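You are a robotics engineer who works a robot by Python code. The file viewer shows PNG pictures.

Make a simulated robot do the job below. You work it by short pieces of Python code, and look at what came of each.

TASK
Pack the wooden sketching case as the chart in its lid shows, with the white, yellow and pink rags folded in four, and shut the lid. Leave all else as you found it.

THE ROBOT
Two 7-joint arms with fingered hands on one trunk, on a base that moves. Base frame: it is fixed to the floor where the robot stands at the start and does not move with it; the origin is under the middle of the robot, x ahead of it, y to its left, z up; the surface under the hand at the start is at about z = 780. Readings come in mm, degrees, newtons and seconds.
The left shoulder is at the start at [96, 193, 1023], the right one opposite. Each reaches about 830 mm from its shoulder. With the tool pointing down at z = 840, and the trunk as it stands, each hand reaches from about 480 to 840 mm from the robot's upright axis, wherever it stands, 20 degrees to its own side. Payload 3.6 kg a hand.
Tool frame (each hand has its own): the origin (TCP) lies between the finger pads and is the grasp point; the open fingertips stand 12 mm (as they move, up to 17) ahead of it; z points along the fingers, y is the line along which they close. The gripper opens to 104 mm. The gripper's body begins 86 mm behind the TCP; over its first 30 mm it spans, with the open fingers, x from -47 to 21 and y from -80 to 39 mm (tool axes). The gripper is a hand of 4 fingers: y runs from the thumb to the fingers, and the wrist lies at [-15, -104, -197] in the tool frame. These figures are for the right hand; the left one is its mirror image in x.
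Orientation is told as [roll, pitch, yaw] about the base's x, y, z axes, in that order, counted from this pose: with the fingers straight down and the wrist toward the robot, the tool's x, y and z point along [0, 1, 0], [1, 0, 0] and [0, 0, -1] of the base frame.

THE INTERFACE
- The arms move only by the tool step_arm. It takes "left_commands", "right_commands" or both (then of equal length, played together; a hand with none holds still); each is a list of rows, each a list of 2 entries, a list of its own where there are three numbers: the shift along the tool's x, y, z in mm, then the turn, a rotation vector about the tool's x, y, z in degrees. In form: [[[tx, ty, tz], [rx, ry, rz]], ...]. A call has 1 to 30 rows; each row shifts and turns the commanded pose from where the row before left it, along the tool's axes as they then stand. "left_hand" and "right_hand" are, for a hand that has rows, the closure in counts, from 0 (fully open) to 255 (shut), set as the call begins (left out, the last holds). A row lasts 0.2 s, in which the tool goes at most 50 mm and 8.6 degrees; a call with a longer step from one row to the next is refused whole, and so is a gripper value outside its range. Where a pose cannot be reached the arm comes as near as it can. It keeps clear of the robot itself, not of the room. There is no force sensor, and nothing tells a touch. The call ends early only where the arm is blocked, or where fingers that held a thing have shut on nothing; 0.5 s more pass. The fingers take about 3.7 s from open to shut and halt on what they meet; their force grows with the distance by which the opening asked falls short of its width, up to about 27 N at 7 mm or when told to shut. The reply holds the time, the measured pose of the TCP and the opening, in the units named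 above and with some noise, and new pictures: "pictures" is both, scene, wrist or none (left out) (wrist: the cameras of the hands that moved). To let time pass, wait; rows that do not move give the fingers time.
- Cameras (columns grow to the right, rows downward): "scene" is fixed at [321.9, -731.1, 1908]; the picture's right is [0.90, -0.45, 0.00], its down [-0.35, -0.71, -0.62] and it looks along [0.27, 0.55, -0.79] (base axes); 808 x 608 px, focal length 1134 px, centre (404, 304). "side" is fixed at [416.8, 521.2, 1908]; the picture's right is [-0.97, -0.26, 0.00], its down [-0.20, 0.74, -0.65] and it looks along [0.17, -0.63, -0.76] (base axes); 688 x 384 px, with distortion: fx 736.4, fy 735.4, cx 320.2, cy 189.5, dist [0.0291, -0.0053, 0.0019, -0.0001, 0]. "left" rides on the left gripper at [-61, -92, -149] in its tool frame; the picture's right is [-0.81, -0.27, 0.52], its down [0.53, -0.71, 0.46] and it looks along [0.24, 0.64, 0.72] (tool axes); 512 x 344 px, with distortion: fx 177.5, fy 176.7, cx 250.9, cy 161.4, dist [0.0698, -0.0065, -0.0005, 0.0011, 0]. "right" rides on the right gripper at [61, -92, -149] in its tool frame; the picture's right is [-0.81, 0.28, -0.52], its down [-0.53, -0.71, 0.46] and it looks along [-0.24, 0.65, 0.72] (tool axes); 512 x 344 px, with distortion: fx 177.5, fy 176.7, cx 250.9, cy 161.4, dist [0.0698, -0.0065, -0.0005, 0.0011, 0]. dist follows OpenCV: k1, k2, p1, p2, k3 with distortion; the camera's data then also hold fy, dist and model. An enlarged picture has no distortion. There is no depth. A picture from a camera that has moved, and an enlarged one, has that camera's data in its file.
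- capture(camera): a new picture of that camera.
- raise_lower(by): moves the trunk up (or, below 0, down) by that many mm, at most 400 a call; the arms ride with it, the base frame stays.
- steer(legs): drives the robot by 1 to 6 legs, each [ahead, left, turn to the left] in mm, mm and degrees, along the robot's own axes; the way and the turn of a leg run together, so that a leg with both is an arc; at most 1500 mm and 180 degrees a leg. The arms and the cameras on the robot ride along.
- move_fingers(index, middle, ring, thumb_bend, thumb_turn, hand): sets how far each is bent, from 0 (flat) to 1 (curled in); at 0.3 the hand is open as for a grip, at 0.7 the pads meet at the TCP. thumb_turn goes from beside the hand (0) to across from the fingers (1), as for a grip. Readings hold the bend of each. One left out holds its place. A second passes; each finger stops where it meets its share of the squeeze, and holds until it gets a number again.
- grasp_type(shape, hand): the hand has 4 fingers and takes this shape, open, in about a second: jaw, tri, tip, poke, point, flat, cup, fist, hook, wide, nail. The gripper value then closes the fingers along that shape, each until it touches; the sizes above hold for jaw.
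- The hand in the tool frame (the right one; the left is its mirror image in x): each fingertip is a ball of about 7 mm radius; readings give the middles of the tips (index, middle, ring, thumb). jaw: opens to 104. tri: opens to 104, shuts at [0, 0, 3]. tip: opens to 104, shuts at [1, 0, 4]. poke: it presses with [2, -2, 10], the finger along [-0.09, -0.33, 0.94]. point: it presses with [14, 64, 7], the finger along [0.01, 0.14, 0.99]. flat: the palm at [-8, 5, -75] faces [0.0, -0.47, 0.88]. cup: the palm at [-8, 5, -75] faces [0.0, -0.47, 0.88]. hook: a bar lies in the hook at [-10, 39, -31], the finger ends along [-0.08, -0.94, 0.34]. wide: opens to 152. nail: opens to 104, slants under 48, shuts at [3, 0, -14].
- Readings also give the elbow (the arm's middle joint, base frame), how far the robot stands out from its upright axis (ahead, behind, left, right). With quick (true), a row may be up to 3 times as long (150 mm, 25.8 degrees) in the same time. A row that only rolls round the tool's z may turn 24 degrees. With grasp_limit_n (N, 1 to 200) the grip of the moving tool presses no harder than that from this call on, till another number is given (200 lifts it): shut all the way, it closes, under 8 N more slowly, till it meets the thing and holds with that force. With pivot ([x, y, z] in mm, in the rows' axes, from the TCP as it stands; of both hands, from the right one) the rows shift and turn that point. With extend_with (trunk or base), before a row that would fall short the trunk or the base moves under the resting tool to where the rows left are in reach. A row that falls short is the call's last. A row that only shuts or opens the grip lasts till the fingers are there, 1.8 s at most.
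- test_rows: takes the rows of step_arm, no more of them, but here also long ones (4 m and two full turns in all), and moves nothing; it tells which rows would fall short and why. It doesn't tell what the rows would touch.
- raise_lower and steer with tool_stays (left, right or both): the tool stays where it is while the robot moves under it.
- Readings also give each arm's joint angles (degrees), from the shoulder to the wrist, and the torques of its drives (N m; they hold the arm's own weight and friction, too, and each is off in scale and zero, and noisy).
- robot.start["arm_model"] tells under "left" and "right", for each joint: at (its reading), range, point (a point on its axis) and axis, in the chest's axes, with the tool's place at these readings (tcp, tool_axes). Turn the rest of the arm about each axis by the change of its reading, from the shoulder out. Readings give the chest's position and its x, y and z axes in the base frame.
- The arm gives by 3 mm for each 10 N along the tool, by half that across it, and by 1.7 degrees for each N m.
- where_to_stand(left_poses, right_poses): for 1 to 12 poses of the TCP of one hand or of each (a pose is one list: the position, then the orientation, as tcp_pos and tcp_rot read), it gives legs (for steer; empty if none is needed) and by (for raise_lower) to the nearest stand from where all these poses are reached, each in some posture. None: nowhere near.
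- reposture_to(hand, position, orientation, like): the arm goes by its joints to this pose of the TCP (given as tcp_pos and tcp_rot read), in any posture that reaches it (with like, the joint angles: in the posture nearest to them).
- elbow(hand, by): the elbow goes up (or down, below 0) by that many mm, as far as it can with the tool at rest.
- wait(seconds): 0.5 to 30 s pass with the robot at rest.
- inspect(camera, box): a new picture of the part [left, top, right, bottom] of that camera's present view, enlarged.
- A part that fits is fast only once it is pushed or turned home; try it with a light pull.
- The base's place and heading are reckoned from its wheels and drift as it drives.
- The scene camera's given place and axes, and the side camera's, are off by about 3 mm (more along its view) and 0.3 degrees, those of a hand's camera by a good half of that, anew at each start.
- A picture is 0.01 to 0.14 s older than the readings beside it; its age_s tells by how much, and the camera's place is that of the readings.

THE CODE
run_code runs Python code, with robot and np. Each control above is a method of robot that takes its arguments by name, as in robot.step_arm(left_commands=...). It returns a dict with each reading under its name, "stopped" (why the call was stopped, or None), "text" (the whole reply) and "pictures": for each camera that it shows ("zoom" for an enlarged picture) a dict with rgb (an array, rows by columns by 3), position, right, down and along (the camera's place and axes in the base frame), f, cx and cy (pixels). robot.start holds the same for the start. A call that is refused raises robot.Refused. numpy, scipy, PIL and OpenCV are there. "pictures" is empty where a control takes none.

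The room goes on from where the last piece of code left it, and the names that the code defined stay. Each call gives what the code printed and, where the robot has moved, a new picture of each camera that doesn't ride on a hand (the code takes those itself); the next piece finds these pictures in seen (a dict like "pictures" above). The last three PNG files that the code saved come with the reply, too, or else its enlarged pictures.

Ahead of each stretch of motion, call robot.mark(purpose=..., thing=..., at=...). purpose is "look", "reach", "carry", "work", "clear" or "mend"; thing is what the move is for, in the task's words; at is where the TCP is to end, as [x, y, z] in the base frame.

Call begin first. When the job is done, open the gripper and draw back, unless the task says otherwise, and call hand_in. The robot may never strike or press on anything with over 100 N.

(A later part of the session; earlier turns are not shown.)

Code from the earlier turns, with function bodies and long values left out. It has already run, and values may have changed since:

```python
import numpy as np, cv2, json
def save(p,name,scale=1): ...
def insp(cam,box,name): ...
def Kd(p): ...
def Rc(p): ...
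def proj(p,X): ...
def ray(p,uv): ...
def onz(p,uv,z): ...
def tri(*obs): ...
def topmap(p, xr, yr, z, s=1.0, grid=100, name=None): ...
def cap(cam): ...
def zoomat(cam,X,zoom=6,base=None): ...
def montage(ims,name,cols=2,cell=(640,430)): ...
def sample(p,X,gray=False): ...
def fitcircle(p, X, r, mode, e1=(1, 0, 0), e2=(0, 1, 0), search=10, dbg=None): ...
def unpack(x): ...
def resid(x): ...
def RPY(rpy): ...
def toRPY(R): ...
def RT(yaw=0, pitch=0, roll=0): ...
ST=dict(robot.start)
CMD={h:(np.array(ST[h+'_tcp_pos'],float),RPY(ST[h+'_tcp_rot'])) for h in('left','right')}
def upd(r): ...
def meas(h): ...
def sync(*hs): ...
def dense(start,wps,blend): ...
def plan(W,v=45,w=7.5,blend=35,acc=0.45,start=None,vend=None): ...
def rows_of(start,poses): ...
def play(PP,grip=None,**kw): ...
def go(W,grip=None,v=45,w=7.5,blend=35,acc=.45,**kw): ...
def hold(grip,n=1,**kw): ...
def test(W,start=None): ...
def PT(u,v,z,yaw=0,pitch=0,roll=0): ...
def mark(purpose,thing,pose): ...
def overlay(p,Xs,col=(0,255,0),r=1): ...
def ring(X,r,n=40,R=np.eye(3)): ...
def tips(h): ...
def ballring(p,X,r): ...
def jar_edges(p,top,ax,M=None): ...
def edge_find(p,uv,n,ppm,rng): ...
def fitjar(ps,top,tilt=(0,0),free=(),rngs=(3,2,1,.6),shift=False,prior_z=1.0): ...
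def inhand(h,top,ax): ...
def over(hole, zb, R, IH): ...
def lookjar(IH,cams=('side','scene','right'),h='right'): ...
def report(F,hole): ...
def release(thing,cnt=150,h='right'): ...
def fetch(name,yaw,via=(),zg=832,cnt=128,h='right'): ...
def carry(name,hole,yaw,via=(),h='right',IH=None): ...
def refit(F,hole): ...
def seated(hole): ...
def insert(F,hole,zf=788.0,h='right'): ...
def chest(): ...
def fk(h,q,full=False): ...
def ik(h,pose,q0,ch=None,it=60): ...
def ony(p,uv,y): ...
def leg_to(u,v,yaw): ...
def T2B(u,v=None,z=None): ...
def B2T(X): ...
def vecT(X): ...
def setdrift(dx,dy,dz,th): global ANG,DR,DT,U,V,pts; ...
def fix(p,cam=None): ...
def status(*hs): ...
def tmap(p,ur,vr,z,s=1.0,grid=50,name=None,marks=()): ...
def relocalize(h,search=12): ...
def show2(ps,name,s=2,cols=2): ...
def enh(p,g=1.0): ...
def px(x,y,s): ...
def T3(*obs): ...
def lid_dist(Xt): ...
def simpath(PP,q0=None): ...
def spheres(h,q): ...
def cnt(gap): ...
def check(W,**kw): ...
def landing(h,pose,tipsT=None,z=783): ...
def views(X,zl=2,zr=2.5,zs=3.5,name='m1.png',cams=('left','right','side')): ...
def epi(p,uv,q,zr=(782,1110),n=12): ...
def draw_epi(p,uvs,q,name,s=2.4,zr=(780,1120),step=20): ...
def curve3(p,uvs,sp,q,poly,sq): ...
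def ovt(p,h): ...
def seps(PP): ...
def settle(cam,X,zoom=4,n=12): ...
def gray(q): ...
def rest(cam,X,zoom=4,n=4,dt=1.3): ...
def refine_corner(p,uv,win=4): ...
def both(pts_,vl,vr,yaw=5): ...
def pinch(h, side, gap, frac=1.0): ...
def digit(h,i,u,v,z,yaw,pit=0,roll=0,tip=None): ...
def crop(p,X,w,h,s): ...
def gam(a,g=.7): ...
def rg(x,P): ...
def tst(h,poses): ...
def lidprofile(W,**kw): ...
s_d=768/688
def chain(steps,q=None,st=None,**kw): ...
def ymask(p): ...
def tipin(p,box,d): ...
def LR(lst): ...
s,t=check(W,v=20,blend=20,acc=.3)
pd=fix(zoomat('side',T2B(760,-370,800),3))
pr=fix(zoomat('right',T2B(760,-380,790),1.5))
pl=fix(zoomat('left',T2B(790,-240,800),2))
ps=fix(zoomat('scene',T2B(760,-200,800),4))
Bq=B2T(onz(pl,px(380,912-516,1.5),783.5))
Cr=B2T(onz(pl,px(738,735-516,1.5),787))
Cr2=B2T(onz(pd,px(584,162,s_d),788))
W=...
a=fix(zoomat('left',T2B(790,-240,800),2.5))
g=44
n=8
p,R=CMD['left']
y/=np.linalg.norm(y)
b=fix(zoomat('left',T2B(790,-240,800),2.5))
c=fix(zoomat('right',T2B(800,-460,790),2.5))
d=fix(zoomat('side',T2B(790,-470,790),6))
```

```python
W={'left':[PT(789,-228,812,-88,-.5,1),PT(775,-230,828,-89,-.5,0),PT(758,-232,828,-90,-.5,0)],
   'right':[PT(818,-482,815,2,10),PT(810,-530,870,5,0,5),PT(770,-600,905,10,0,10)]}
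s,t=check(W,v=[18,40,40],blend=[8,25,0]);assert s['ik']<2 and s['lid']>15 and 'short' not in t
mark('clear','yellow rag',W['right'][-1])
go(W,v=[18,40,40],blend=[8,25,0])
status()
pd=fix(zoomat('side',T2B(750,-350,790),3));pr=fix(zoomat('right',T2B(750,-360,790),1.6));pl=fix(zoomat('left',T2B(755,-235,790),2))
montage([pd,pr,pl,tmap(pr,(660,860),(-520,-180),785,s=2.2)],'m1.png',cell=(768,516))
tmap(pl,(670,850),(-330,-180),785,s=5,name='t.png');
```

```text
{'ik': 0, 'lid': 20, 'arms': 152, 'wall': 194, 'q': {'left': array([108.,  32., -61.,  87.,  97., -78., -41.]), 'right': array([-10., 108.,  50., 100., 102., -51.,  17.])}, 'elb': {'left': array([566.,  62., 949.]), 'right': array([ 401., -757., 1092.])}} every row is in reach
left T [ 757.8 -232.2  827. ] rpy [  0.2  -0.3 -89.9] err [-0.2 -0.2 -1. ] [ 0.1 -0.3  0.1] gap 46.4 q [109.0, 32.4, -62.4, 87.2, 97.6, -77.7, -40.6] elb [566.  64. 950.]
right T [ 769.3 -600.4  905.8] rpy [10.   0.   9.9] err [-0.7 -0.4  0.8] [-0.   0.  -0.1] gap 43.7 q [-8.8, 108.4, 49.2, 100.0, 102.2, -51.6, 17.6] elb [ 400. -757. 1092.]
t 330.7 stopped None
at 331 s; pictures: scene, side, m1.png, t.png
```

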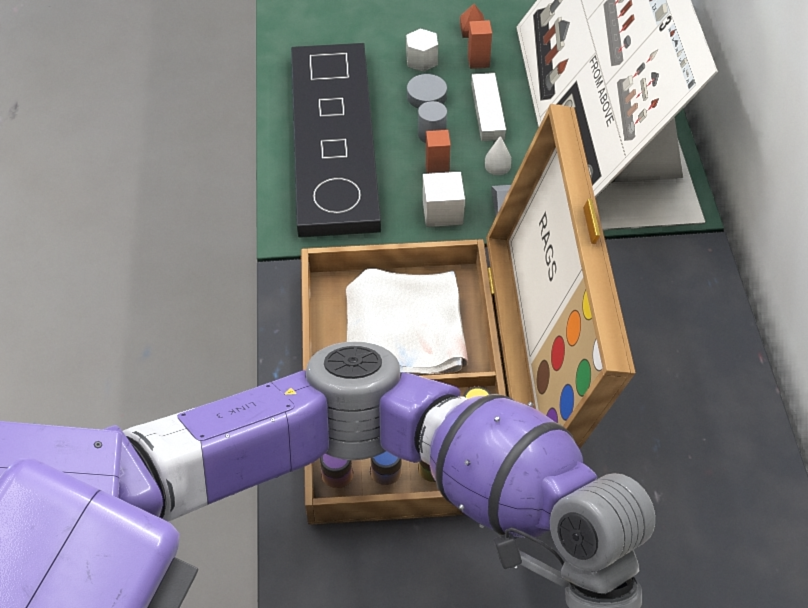

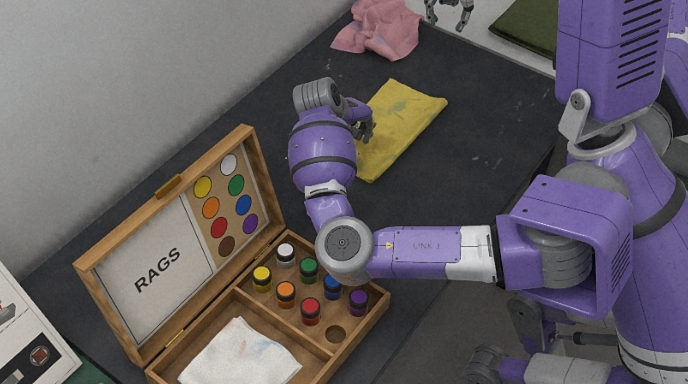

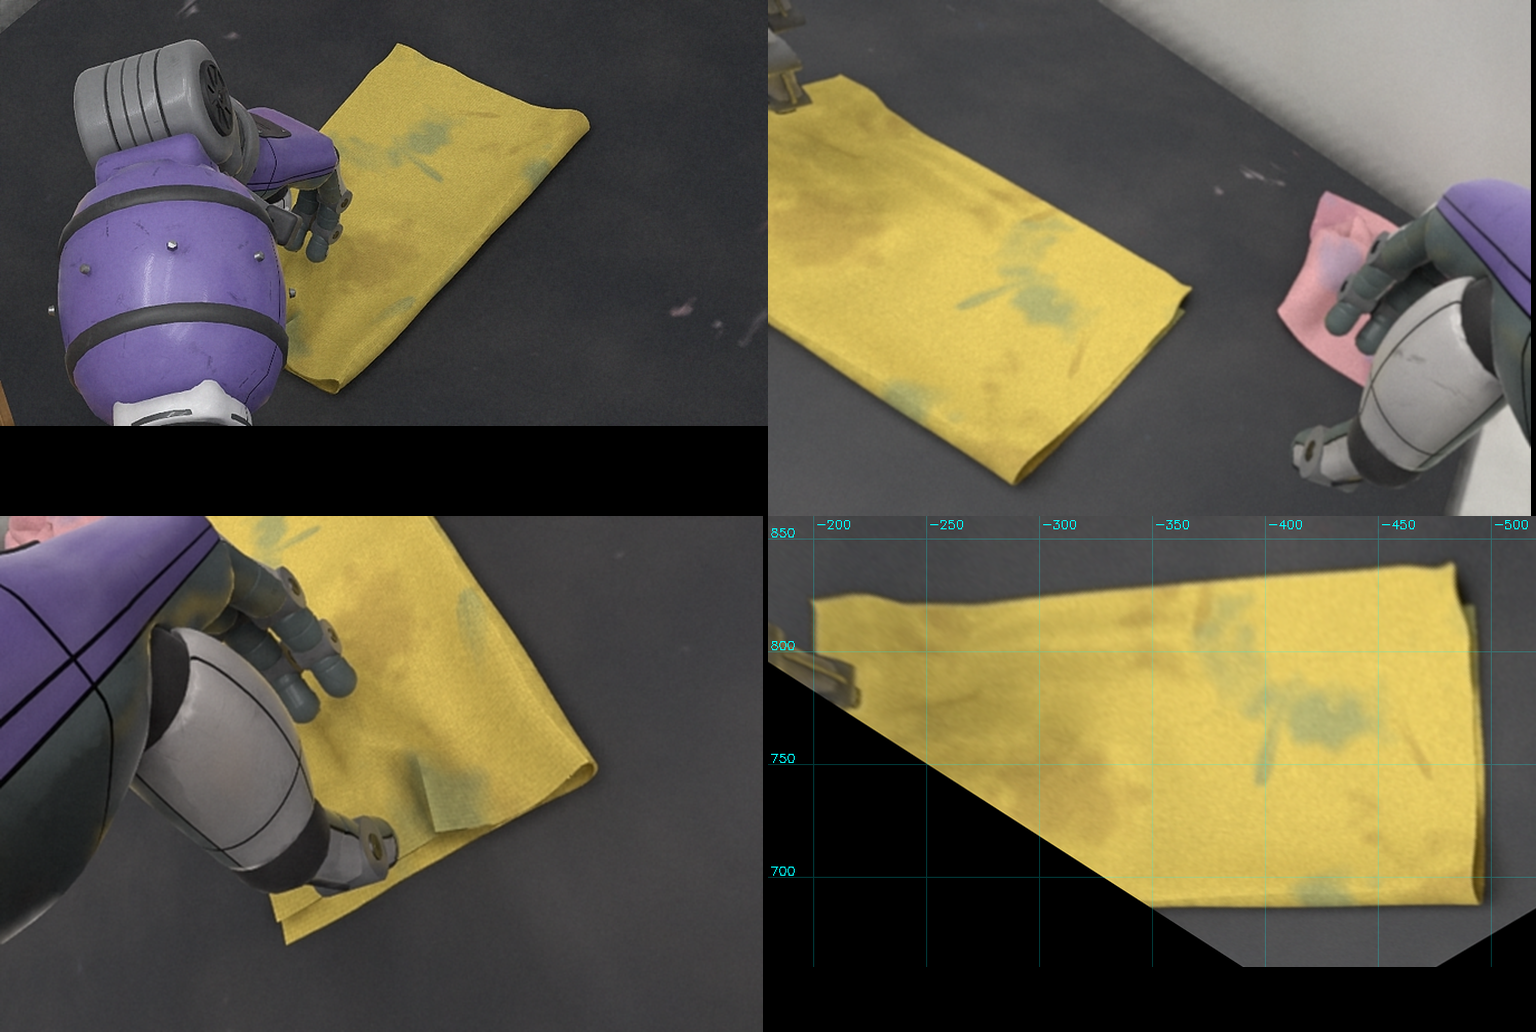

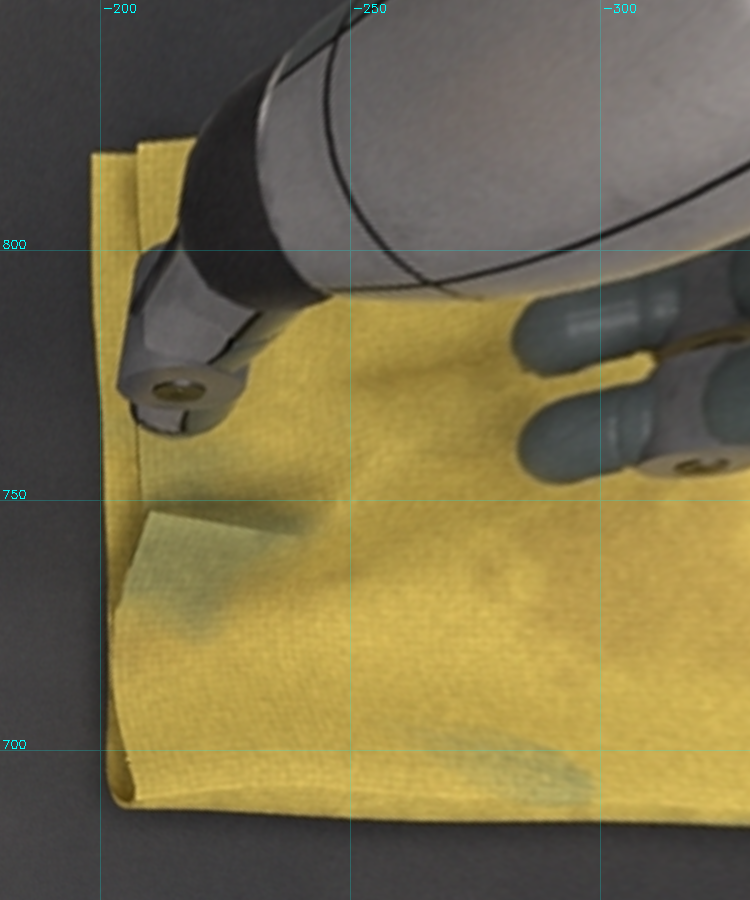

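```python
print(ST['left_fingertips'])
P=digit('left',3,762,-203.5,786.8,-90,-1.2);print(B2T(P[0]))
L=landing('left',P)
mark('reach','yellow rag',P)
go({'left':[P]},v=14)
print(B2T(tips('left')).round(1))
a=fix(zoomat('left',T2B(762,-220,790),3.5))
pinch('left',+1,46,.6)
status('left');print(ST['left_fingertips'])
b=fix(zoomat('left',T2B(762,-235,790),2.2));c=fix(zoomat('right',T2B(762,-250,790),5))
montage([a,b,c],'m1.png',cell=(768,516))
```

```text
[[-9.3, 30.1, 3.6], [9.2, 29.2, 3.3], [24.2, -7.0, -54.6], [0.6, -31.6, 3.5]]
[ 761.4        -235.01977113  790.96101286]
[[ 752.1 -265.2  788. ]
 [ 762.  -203.5  786.8]]
[[ 753.8 -263.6  789.4]
 [ 771.2 -261.2  790.3]
 [ 786.4 -227.   849.2]
 [ 762.1 -208.1  790.4]]
left T [ 761.3 -249.4  792.5] rpy [  0.   -1.5 -89.9] err [-0.1 -0.6  1.6] [-0.3  0.1  0.1] gap 6.6 q [105.3, 30.0, -63.0, 84.9, 95.2, -74.3, -42.6] elb [567.  52. 931.]
t 335.2 stopped None
[[-12.2, 9.8, 3.9], [14.0, 5.2, 2.0], [24.8, -4.4, -65.1], [-3.2, -3.8, -0.3]]
at 337 s; pictures: scene, side, m1.png
```

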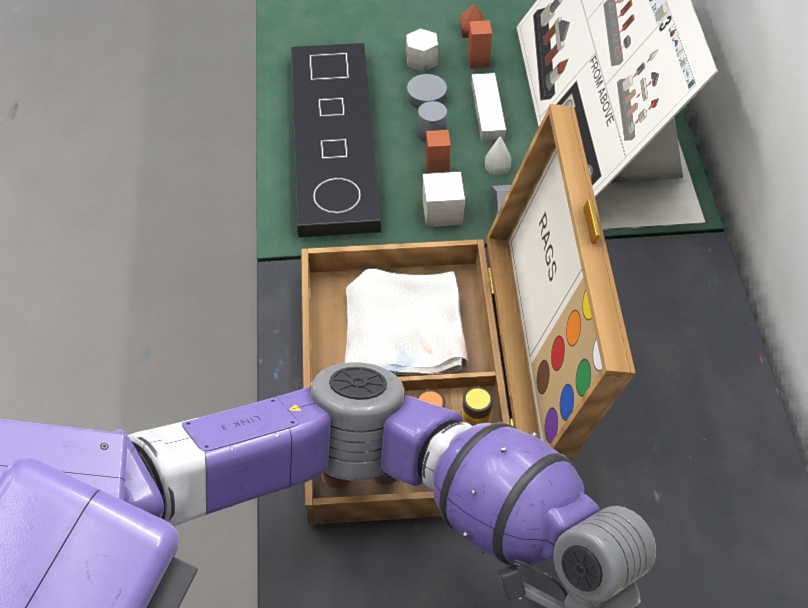

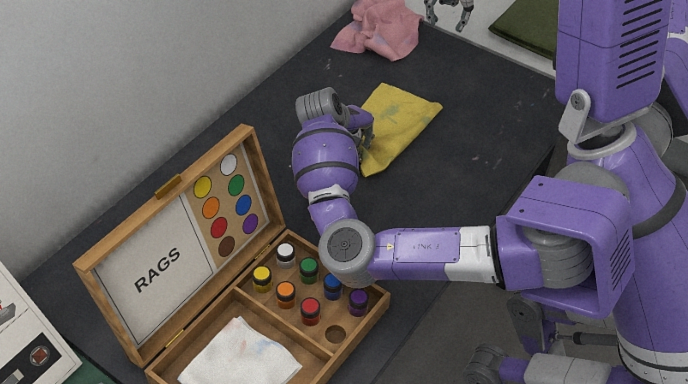

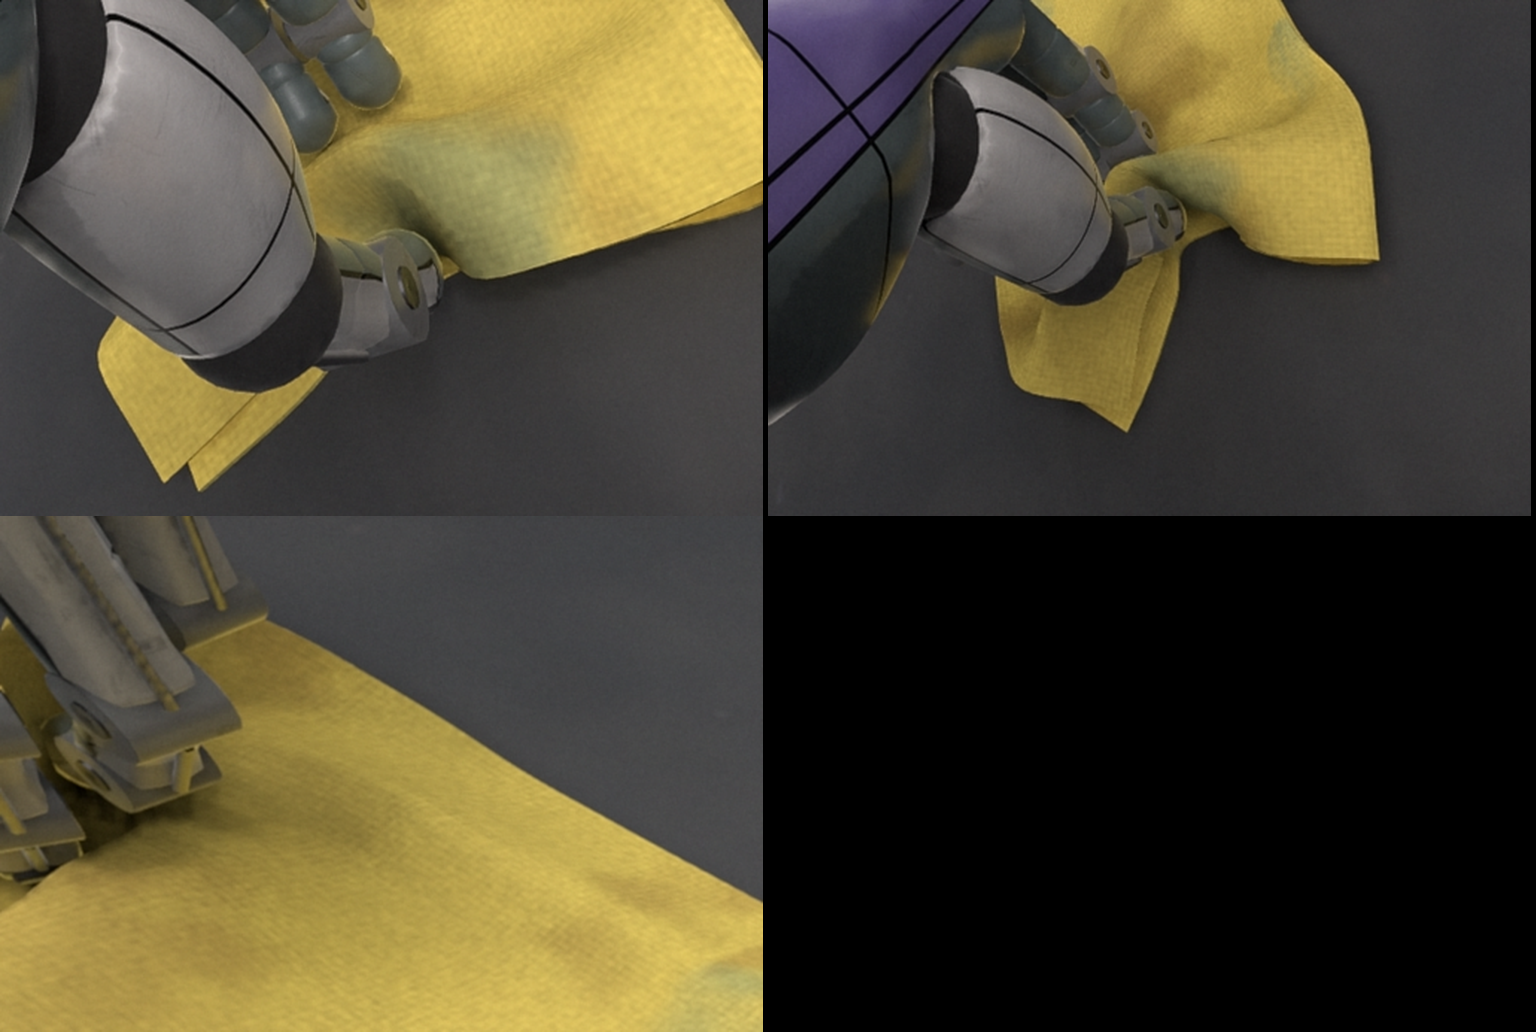

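```python
Wc={'left':[PT(755,-258,860,-88,-1),PT(700,-230,1030,-65,0),PT(610,-70,1105,-35,0),PT(520,130,1105,-10,0),PT(480,268,1100,0,0)]}
s,t=check(Wc,v=35,blend=[25,60,70,50,0])
lay={'left':[PT(485,268,1050,0,0),PT(580,268,1015,0,5),PT(660,268,970,0,-5),PT(720,268,925,0,-20)]}
fold={'left':[PT(680,268,905,0,-20),PT(620,268,860,0,-12),PT(590,268,803,0,-1)]}
chain([('carry',Wc),('lay',lay),('fold',fold)]);
print(test({'left':Wc['left']+lay['left']+fold['left']})[:400])
```

```text
{'ik': 0, 'lid': 39, 'arms': 280, 'wall': 249, 'q': {'left': array([ 126.,  103.,  -30.,   90.,   99., -113.,   -7.])}, 'elb': {'left': array([ 240.,  224., 1048.])}} every row is in reach
carry {'ik': 0, 'lid': 39, 'arms': 280, 'wall': 249, 'q': {'left': array([ 126.,  103.,  -30.,   90.,   99., -113.,   -7.])}, 'elb': {'left': array([ 240.,  224., 1048.])}}
lay {'ik': 0, 'lid': 17, 'arms': 408, 'wall': 314, 'q': {'left': array([118., 100., -73.,  95.,  99., -41.,  -8.])}, 'elb': {'left': array([ 273.,  229., 1034.])}}
fold {'ik': 0, 'lid': 23, 'arms': 408, 'wall': 322, 'q': {'left': array([111., 113., -85., 105., 101., -41., -12.])}, 'elb': {'left': array([ 206.,  215., 1052.])}}
every row is in reach
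left fingertips at the last pose, as now bent (base frame): [[651.0, 21.0, 798.0], [648.0, 43.0, 801.0], [648.0, 59.0, 867.0], [640.0, 28.0, 801.0]]
at 337 s; pictures: scene, side
```

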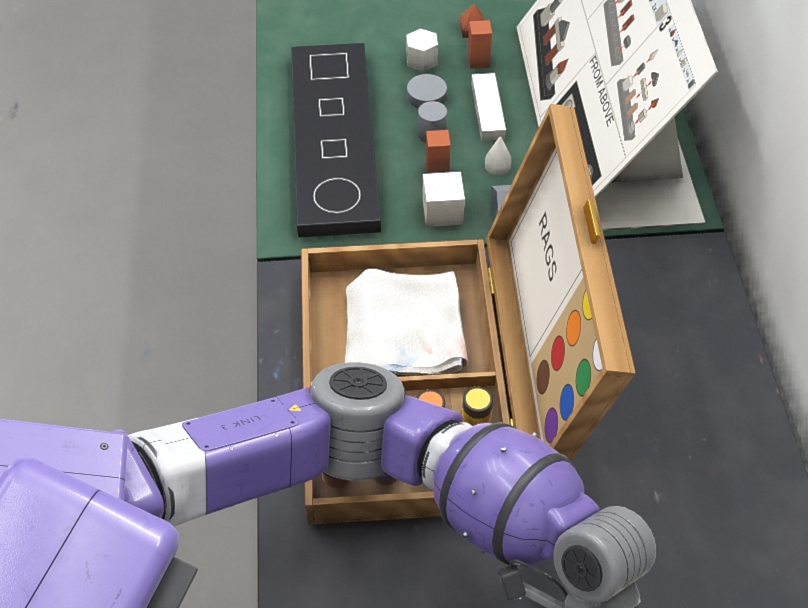

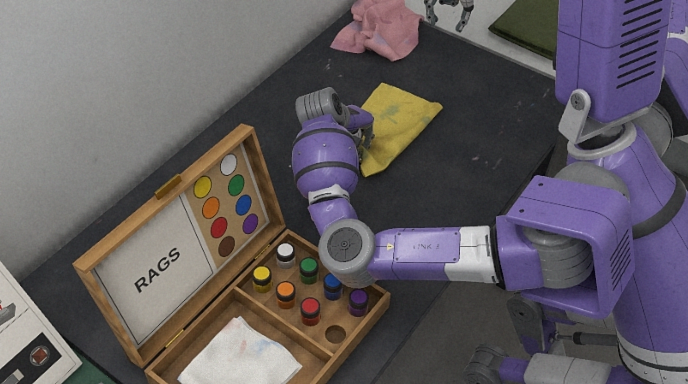

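```python
W={'left':[PT(755,-258,860,-88,-1),PT(705,-235,1010,-68,0),PT(665,-175,1075,-52,0)]}
s,t=check(W,v=[22,30,25],blend=[25,50,0],acc=.3)
mark('carry','yellow rag',PT(480,268,1100))
go(W,v=[22,30,25],blend=[25,50,0],acc=.3)
status('left')
X=T2B(665,-175,950)
a=fix(zoomat('right',X,2));b=fix(zoomat('left',X,1.6));c=fix(zoomat('side',X,2.5));d=fix(zoomat('scene',T2B(665,-175,950),2.5))
montage([a,b,c,d],'m1.png',cell=(768,516))
```

```text
{'ik': 0, 'lid': 38, 'arms': 278, 'wall': 248, 'q': {'left': array([137.,  44., -52., 108., 102., -94.,  18.])}, 'elb': {'left': array([ 531.,  119., 1082.])}} every row is in reach
left T [ 664.6 -174.3 1074.4] rpy [  0.1  -0.2 -52.1] err [-0.4  0.7 -0.6] [-0.2 -0.2 -0.1] gap 0.8 q [137.0, 44.8, -52.9, 108.2, 102.0, -93.2, 17.4] elb [ 528.  121. 1083.]
t 340.1 stopped None
at 342 s; pictures: scene, side, m1.png
```

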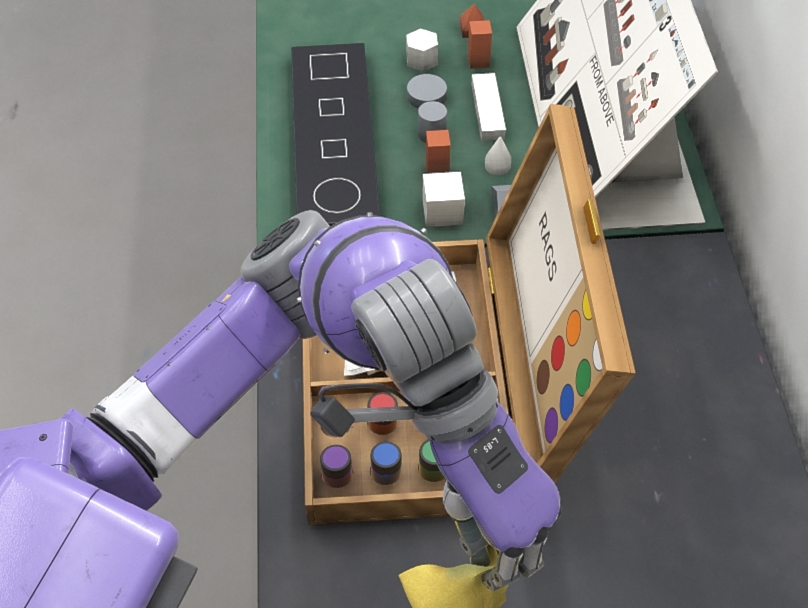

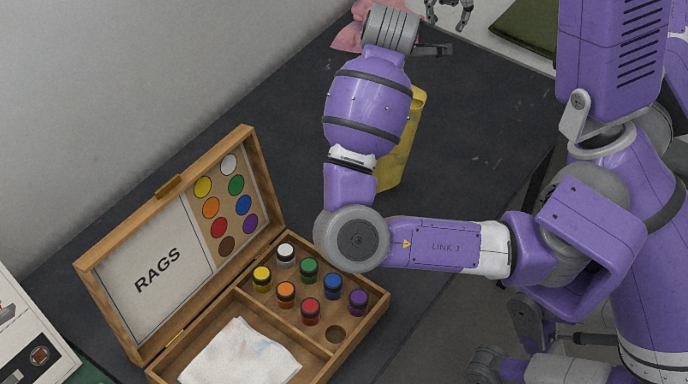

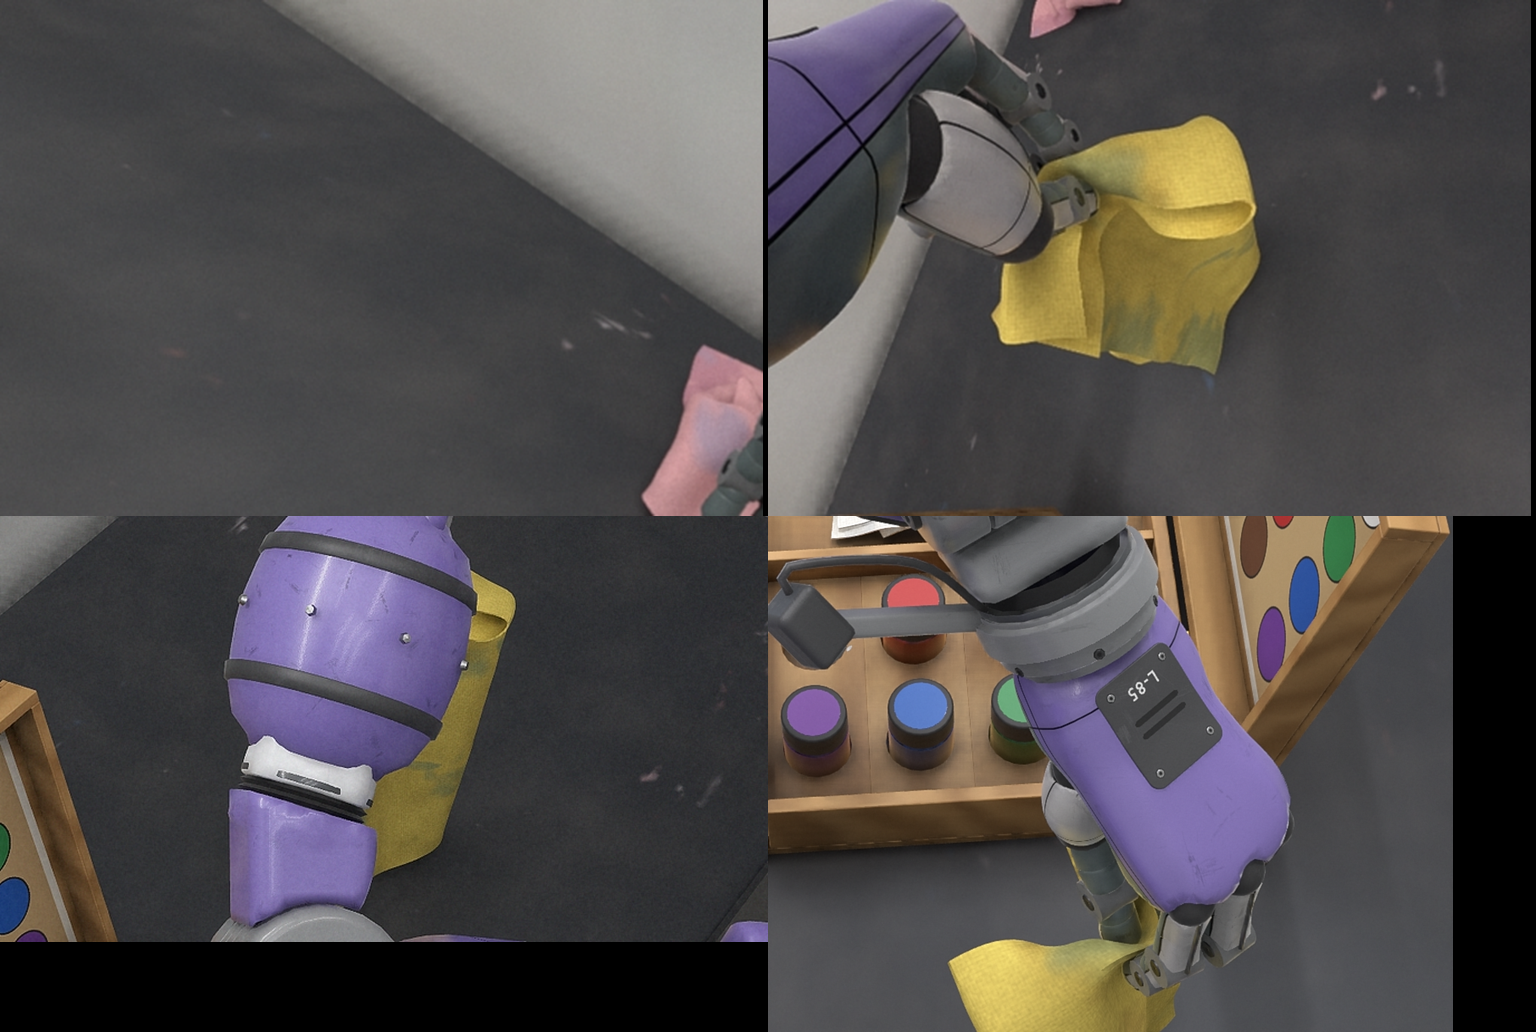

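```python
W={'left':[PT(600,-60,1108,-33,0),PT(520,130,1108,-10,0),PT(485,268,1100,0,0)]}
s,t=check(W,v=30,blend=[60,60,0],acc=.2)
assert s['ik']<2 and 'short' not in t
mark('carry','yellow rag',W['left'][-1])
go(W,v=30,blend=[60,60,0],acc=.2)
status('left')
upd(robot.wait(seconds=2))
X=T2B(485,268,950)
b=fix(zoomat('left',X,1.6));c=fix(zoomat('side',X,2));d=fix(zoomat('scene',X,2.5))
montage([b,c,d],'m1.png',cell=(768,560))
```

```text
{'ik': 0, 'lid': 182, 'arms': 351, 'wall': 354, 'q': {'left': array([ 123.,  104.,  -28.,   90.,  100., -111.,   -7.])}, 'elb': {'left': array([ 237.,  223., 1053.])}} every row is in reach
left T [ 485.   268.9 1098.6] rpy [ 0.   0.  -0.2] err [-0.   0.9 -1.4] [ 0.   0.  -0.2] gap 0.0 q [125.5, 103.1, -29.8, 90.2, 99.0, -112.3, -7.0] elb [ 242.  224. 1049.]
t 346.9 stopped None
at 349 s; pictures: scene, side, m1.png
```

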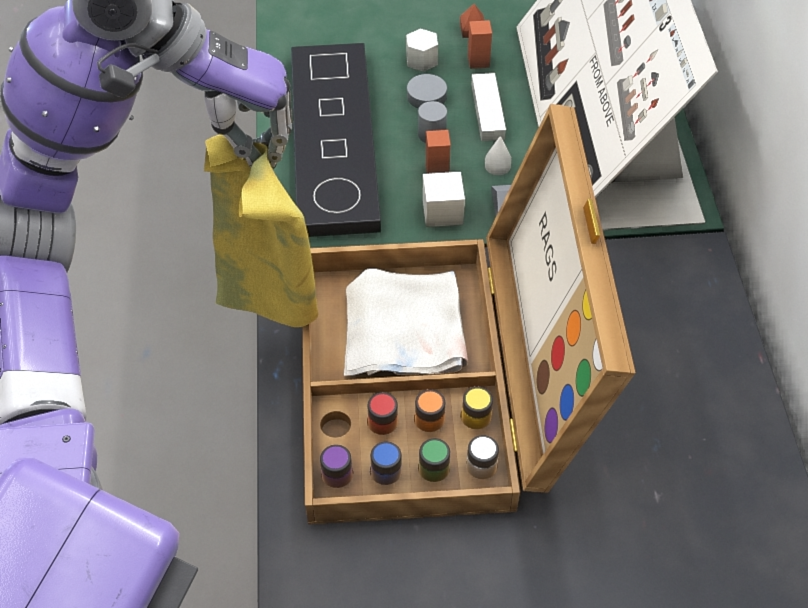

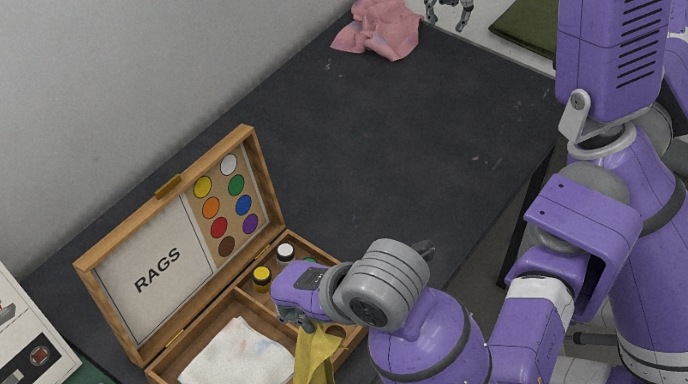

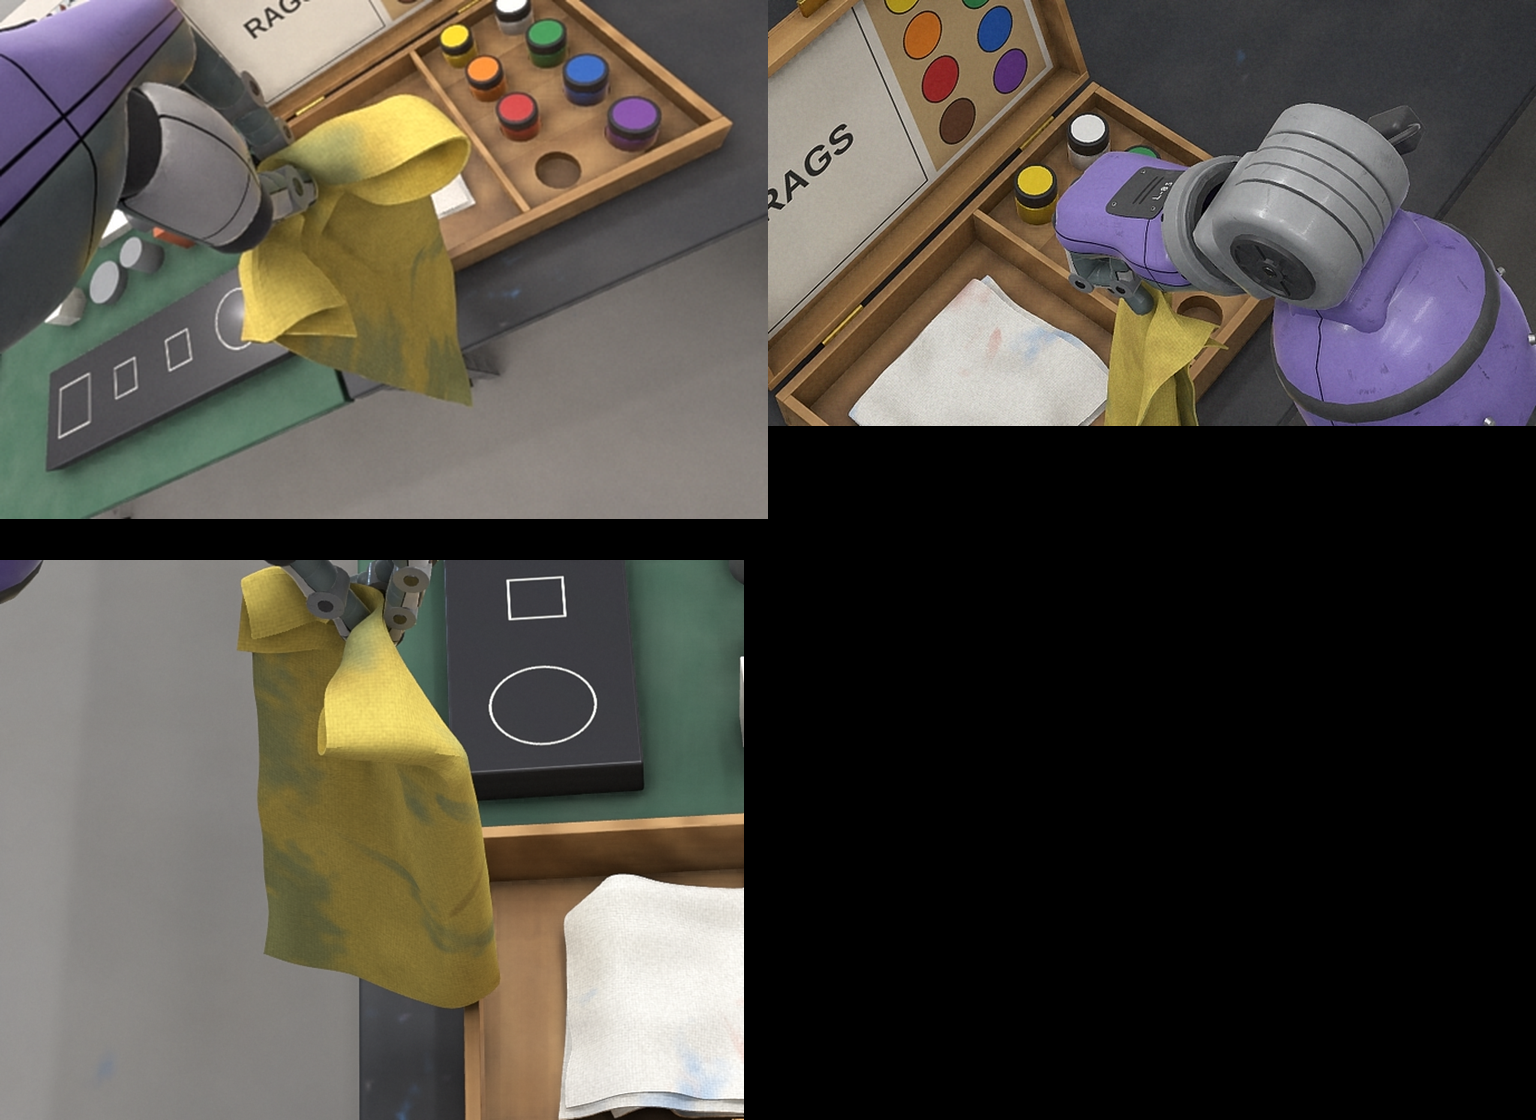

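```python
ims=[];base=cap('scene')
for i in range(6):
    upd(robot.wait(seconds=.7));ims.append(zoomat('scene',X,2.6,base))
montage(ims,'m1.png',cols=3,cell=(520,392))
b=fix(zoomat('left',T2B(470,280,870),2.4));d=fix(zoomat('scene',T2B(470,280,880),5))
montage([enh(b),enh(d)],'m2.png',cell=(768,578))
```

```text
at 353 s; pictures: scene, side, m1.png, m2.png
```

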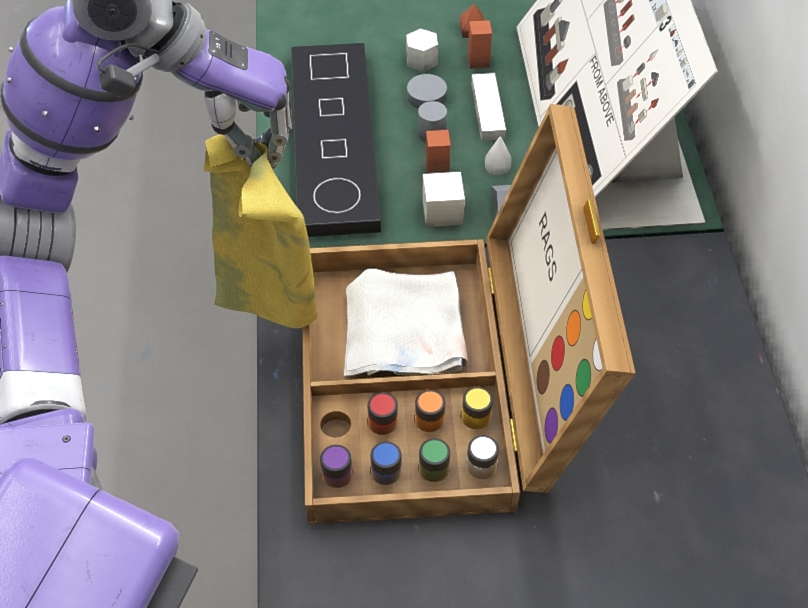

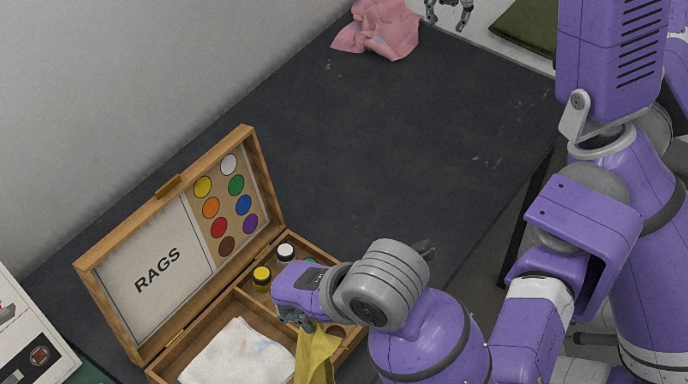

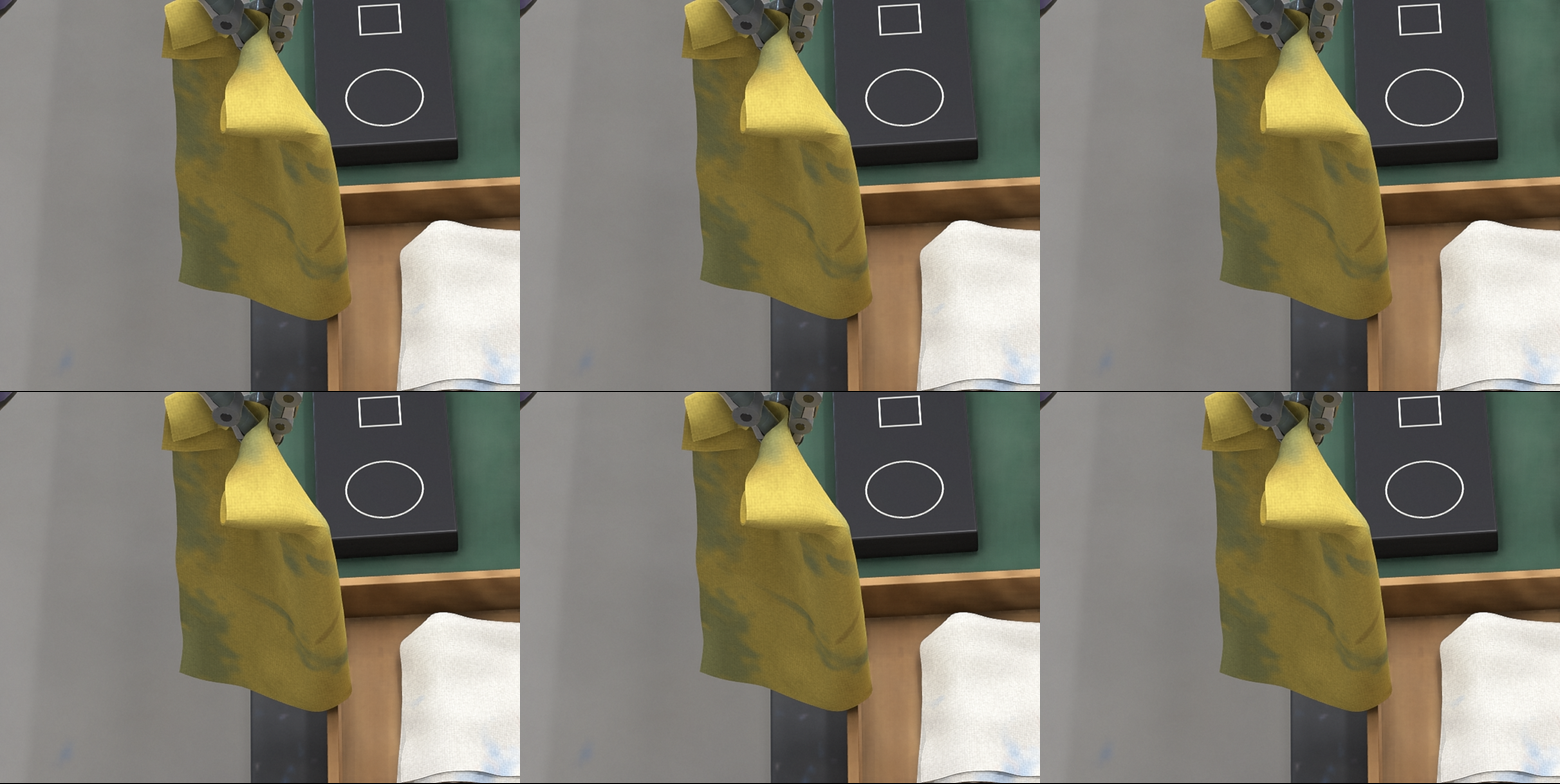

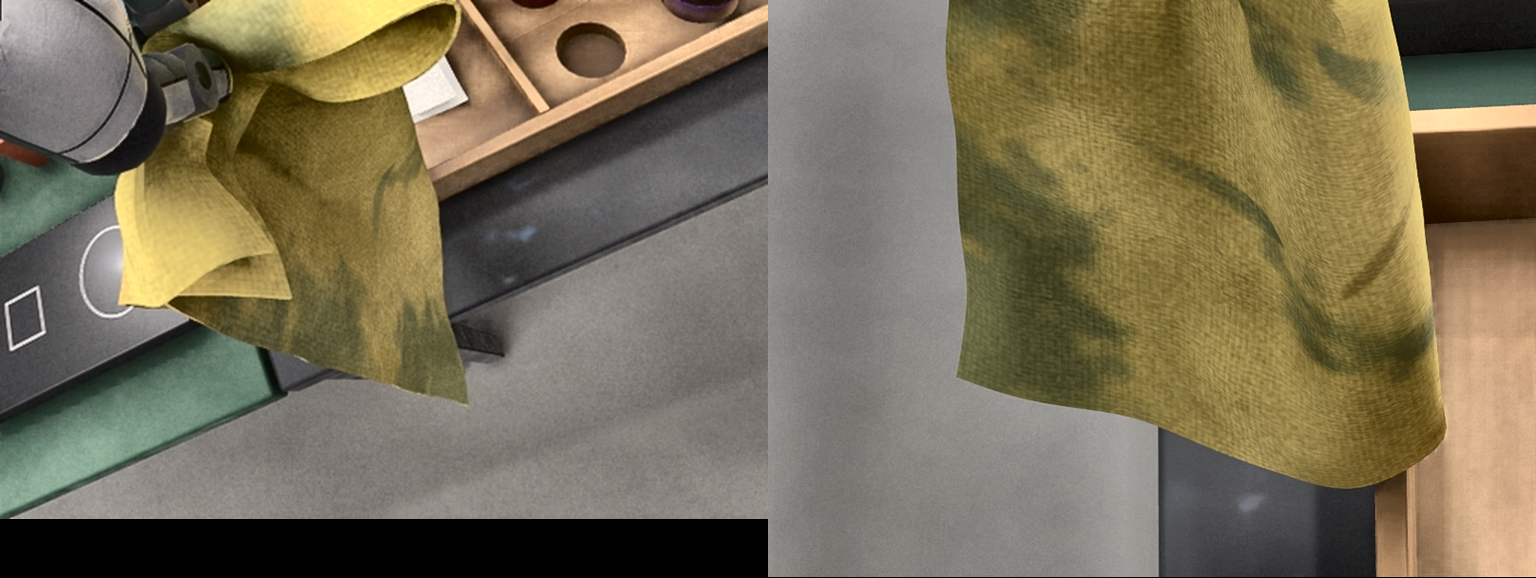

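```python
sd=768/808
Cc=T3((b,px(468,406,1.5)),(d,px(957-768,377,sd)))
zc=B2T(Cc)[2]
for uv in[(1100,412),(1200,441),(1280,475),(1345,488),(1400,473),(1445,435)]: print(uv,B2T(onz(d,px(uv[0]-768,uv[1],sd),zc)).round(1))
for uv in[(440,260),(436,200),(420,140)]: print('L',uv,B2T(onz(b,px(*uv,1.5),zc)).round(1))
e=fix(zoomat('side',T2B(480,290,1000),4));f=fix(zoomat('scene',T2B(480,268,1070),6))
montage([enh(e),enh(f)],'m2.png',cell=(768,578))
```

```text
[408.  285.  840.1] [0.4, 0.4]
(1100, 412) [443.6 270.6 840.2]
(1200, 441) [468.5 259.4 840.2]
(1280, 475) [488.2 247.1 840.2]
(1345, 488) [504.2 241.7 840.2]
(1400, 473) [517.9 245.2 840.2]
(1445, 435) [529.4 256.1 840.2]
L (440, 260) [470.2 263.2 840.2]
L (436, 200) [497.9 249.2 840.2]
L (420, 140) [531.1 240.  840.2]
at 353 s; pictures: m2.png
```

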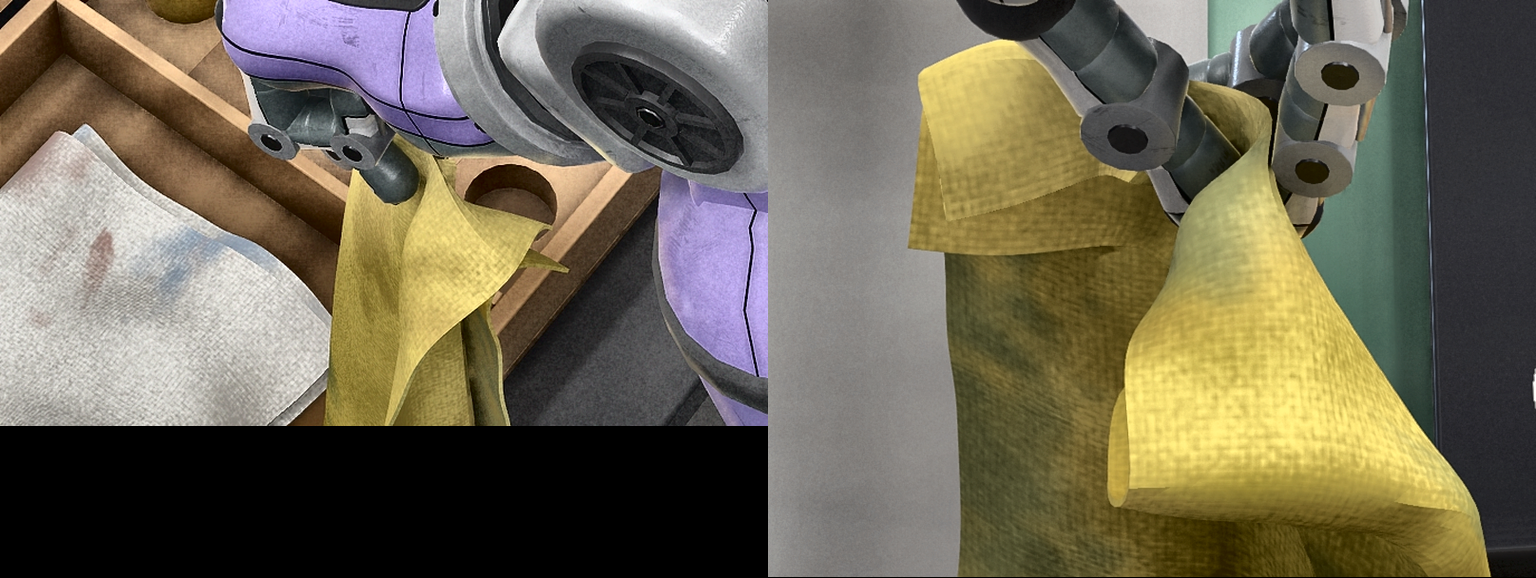

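```python
for z in(960,1000): print([B2T(onz(e,px(x,425,s_d),z)).round() for x in(325,390,505)])
W={'left':[PT(465,254,1095,-35,0),PT(458,252,1062,-45,0)]}
s,t=check(W,v=14,w=4,acc=.25)
lay={'left':[PT(560,254,1048,-42,0),PT(655,260,1000,-25,-10),PT(748,266,935,-10,-25)]}
chain([('a',W),('lay',lay)])
assert s['ik']<2 and 'short' not in t
mark('carry','yellow rag',W['left'][-1])
go(W,v=14,w=4,acc=.25)
status('left');upd(robot.wait(seconds=1.5))
X=T2B(465,268,900)
b=fix(zoomat('left',X,1.8));c=fix(zoomat('side',X,2));d=fix(zoomat('scene',X,3))
montage([b,c,d],'m1.png',cell=(768,560))
```

```text
[array([495., 295., 960.]), array([479., 283., 960.]), array([451., 262., 960.])]
[array([ 483.,  310., 1000.]), array([ 467.,  298., 1000.]), array([ 440.,  278., 1000.])]
{'ik': 0, 'lid': 273, 'arms': 408, 'wall': 535, 'q': {'left': array([ 113.,  110.,  -35.,   82.,  127., -113.,  -50.])}, 'elb': {'left': array([ 215.,  216., 1067.])}} every row is in reach
a {'ik': 0, 'lid': 274, 'arms': 408, 'wall': 536, 'q': {'left': array([ 113.,  110.,  -35.,   82.,  127., -113.,  -50.])}, 'elb': {'left': array([ 215.,  216., 1067.])}}
lay {'ik': 0, 'lid': -5, 'arms': 408, 'wall': 289, 'q': {'left': array([ 95.,  96., -54.,  84., 123., -39., -34.])}, 'elb': {'left': array([ 299.,  230., 1042.])}}
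left T [ 458.3  252.8 1060.7] rpy [  0.2  -0.1 -45.1] err [ 0.3  0.8 -1.3] [-0.  -0.2 -0.1] gap 0.0 q [104.7, 114.7, -34.7, 82.0, 132.4, -108.1, -54.4] elb [ 200.  207. 1087.]
t 357.0 stopped None
at 360 s; pictures: scene, side, m1.png
```

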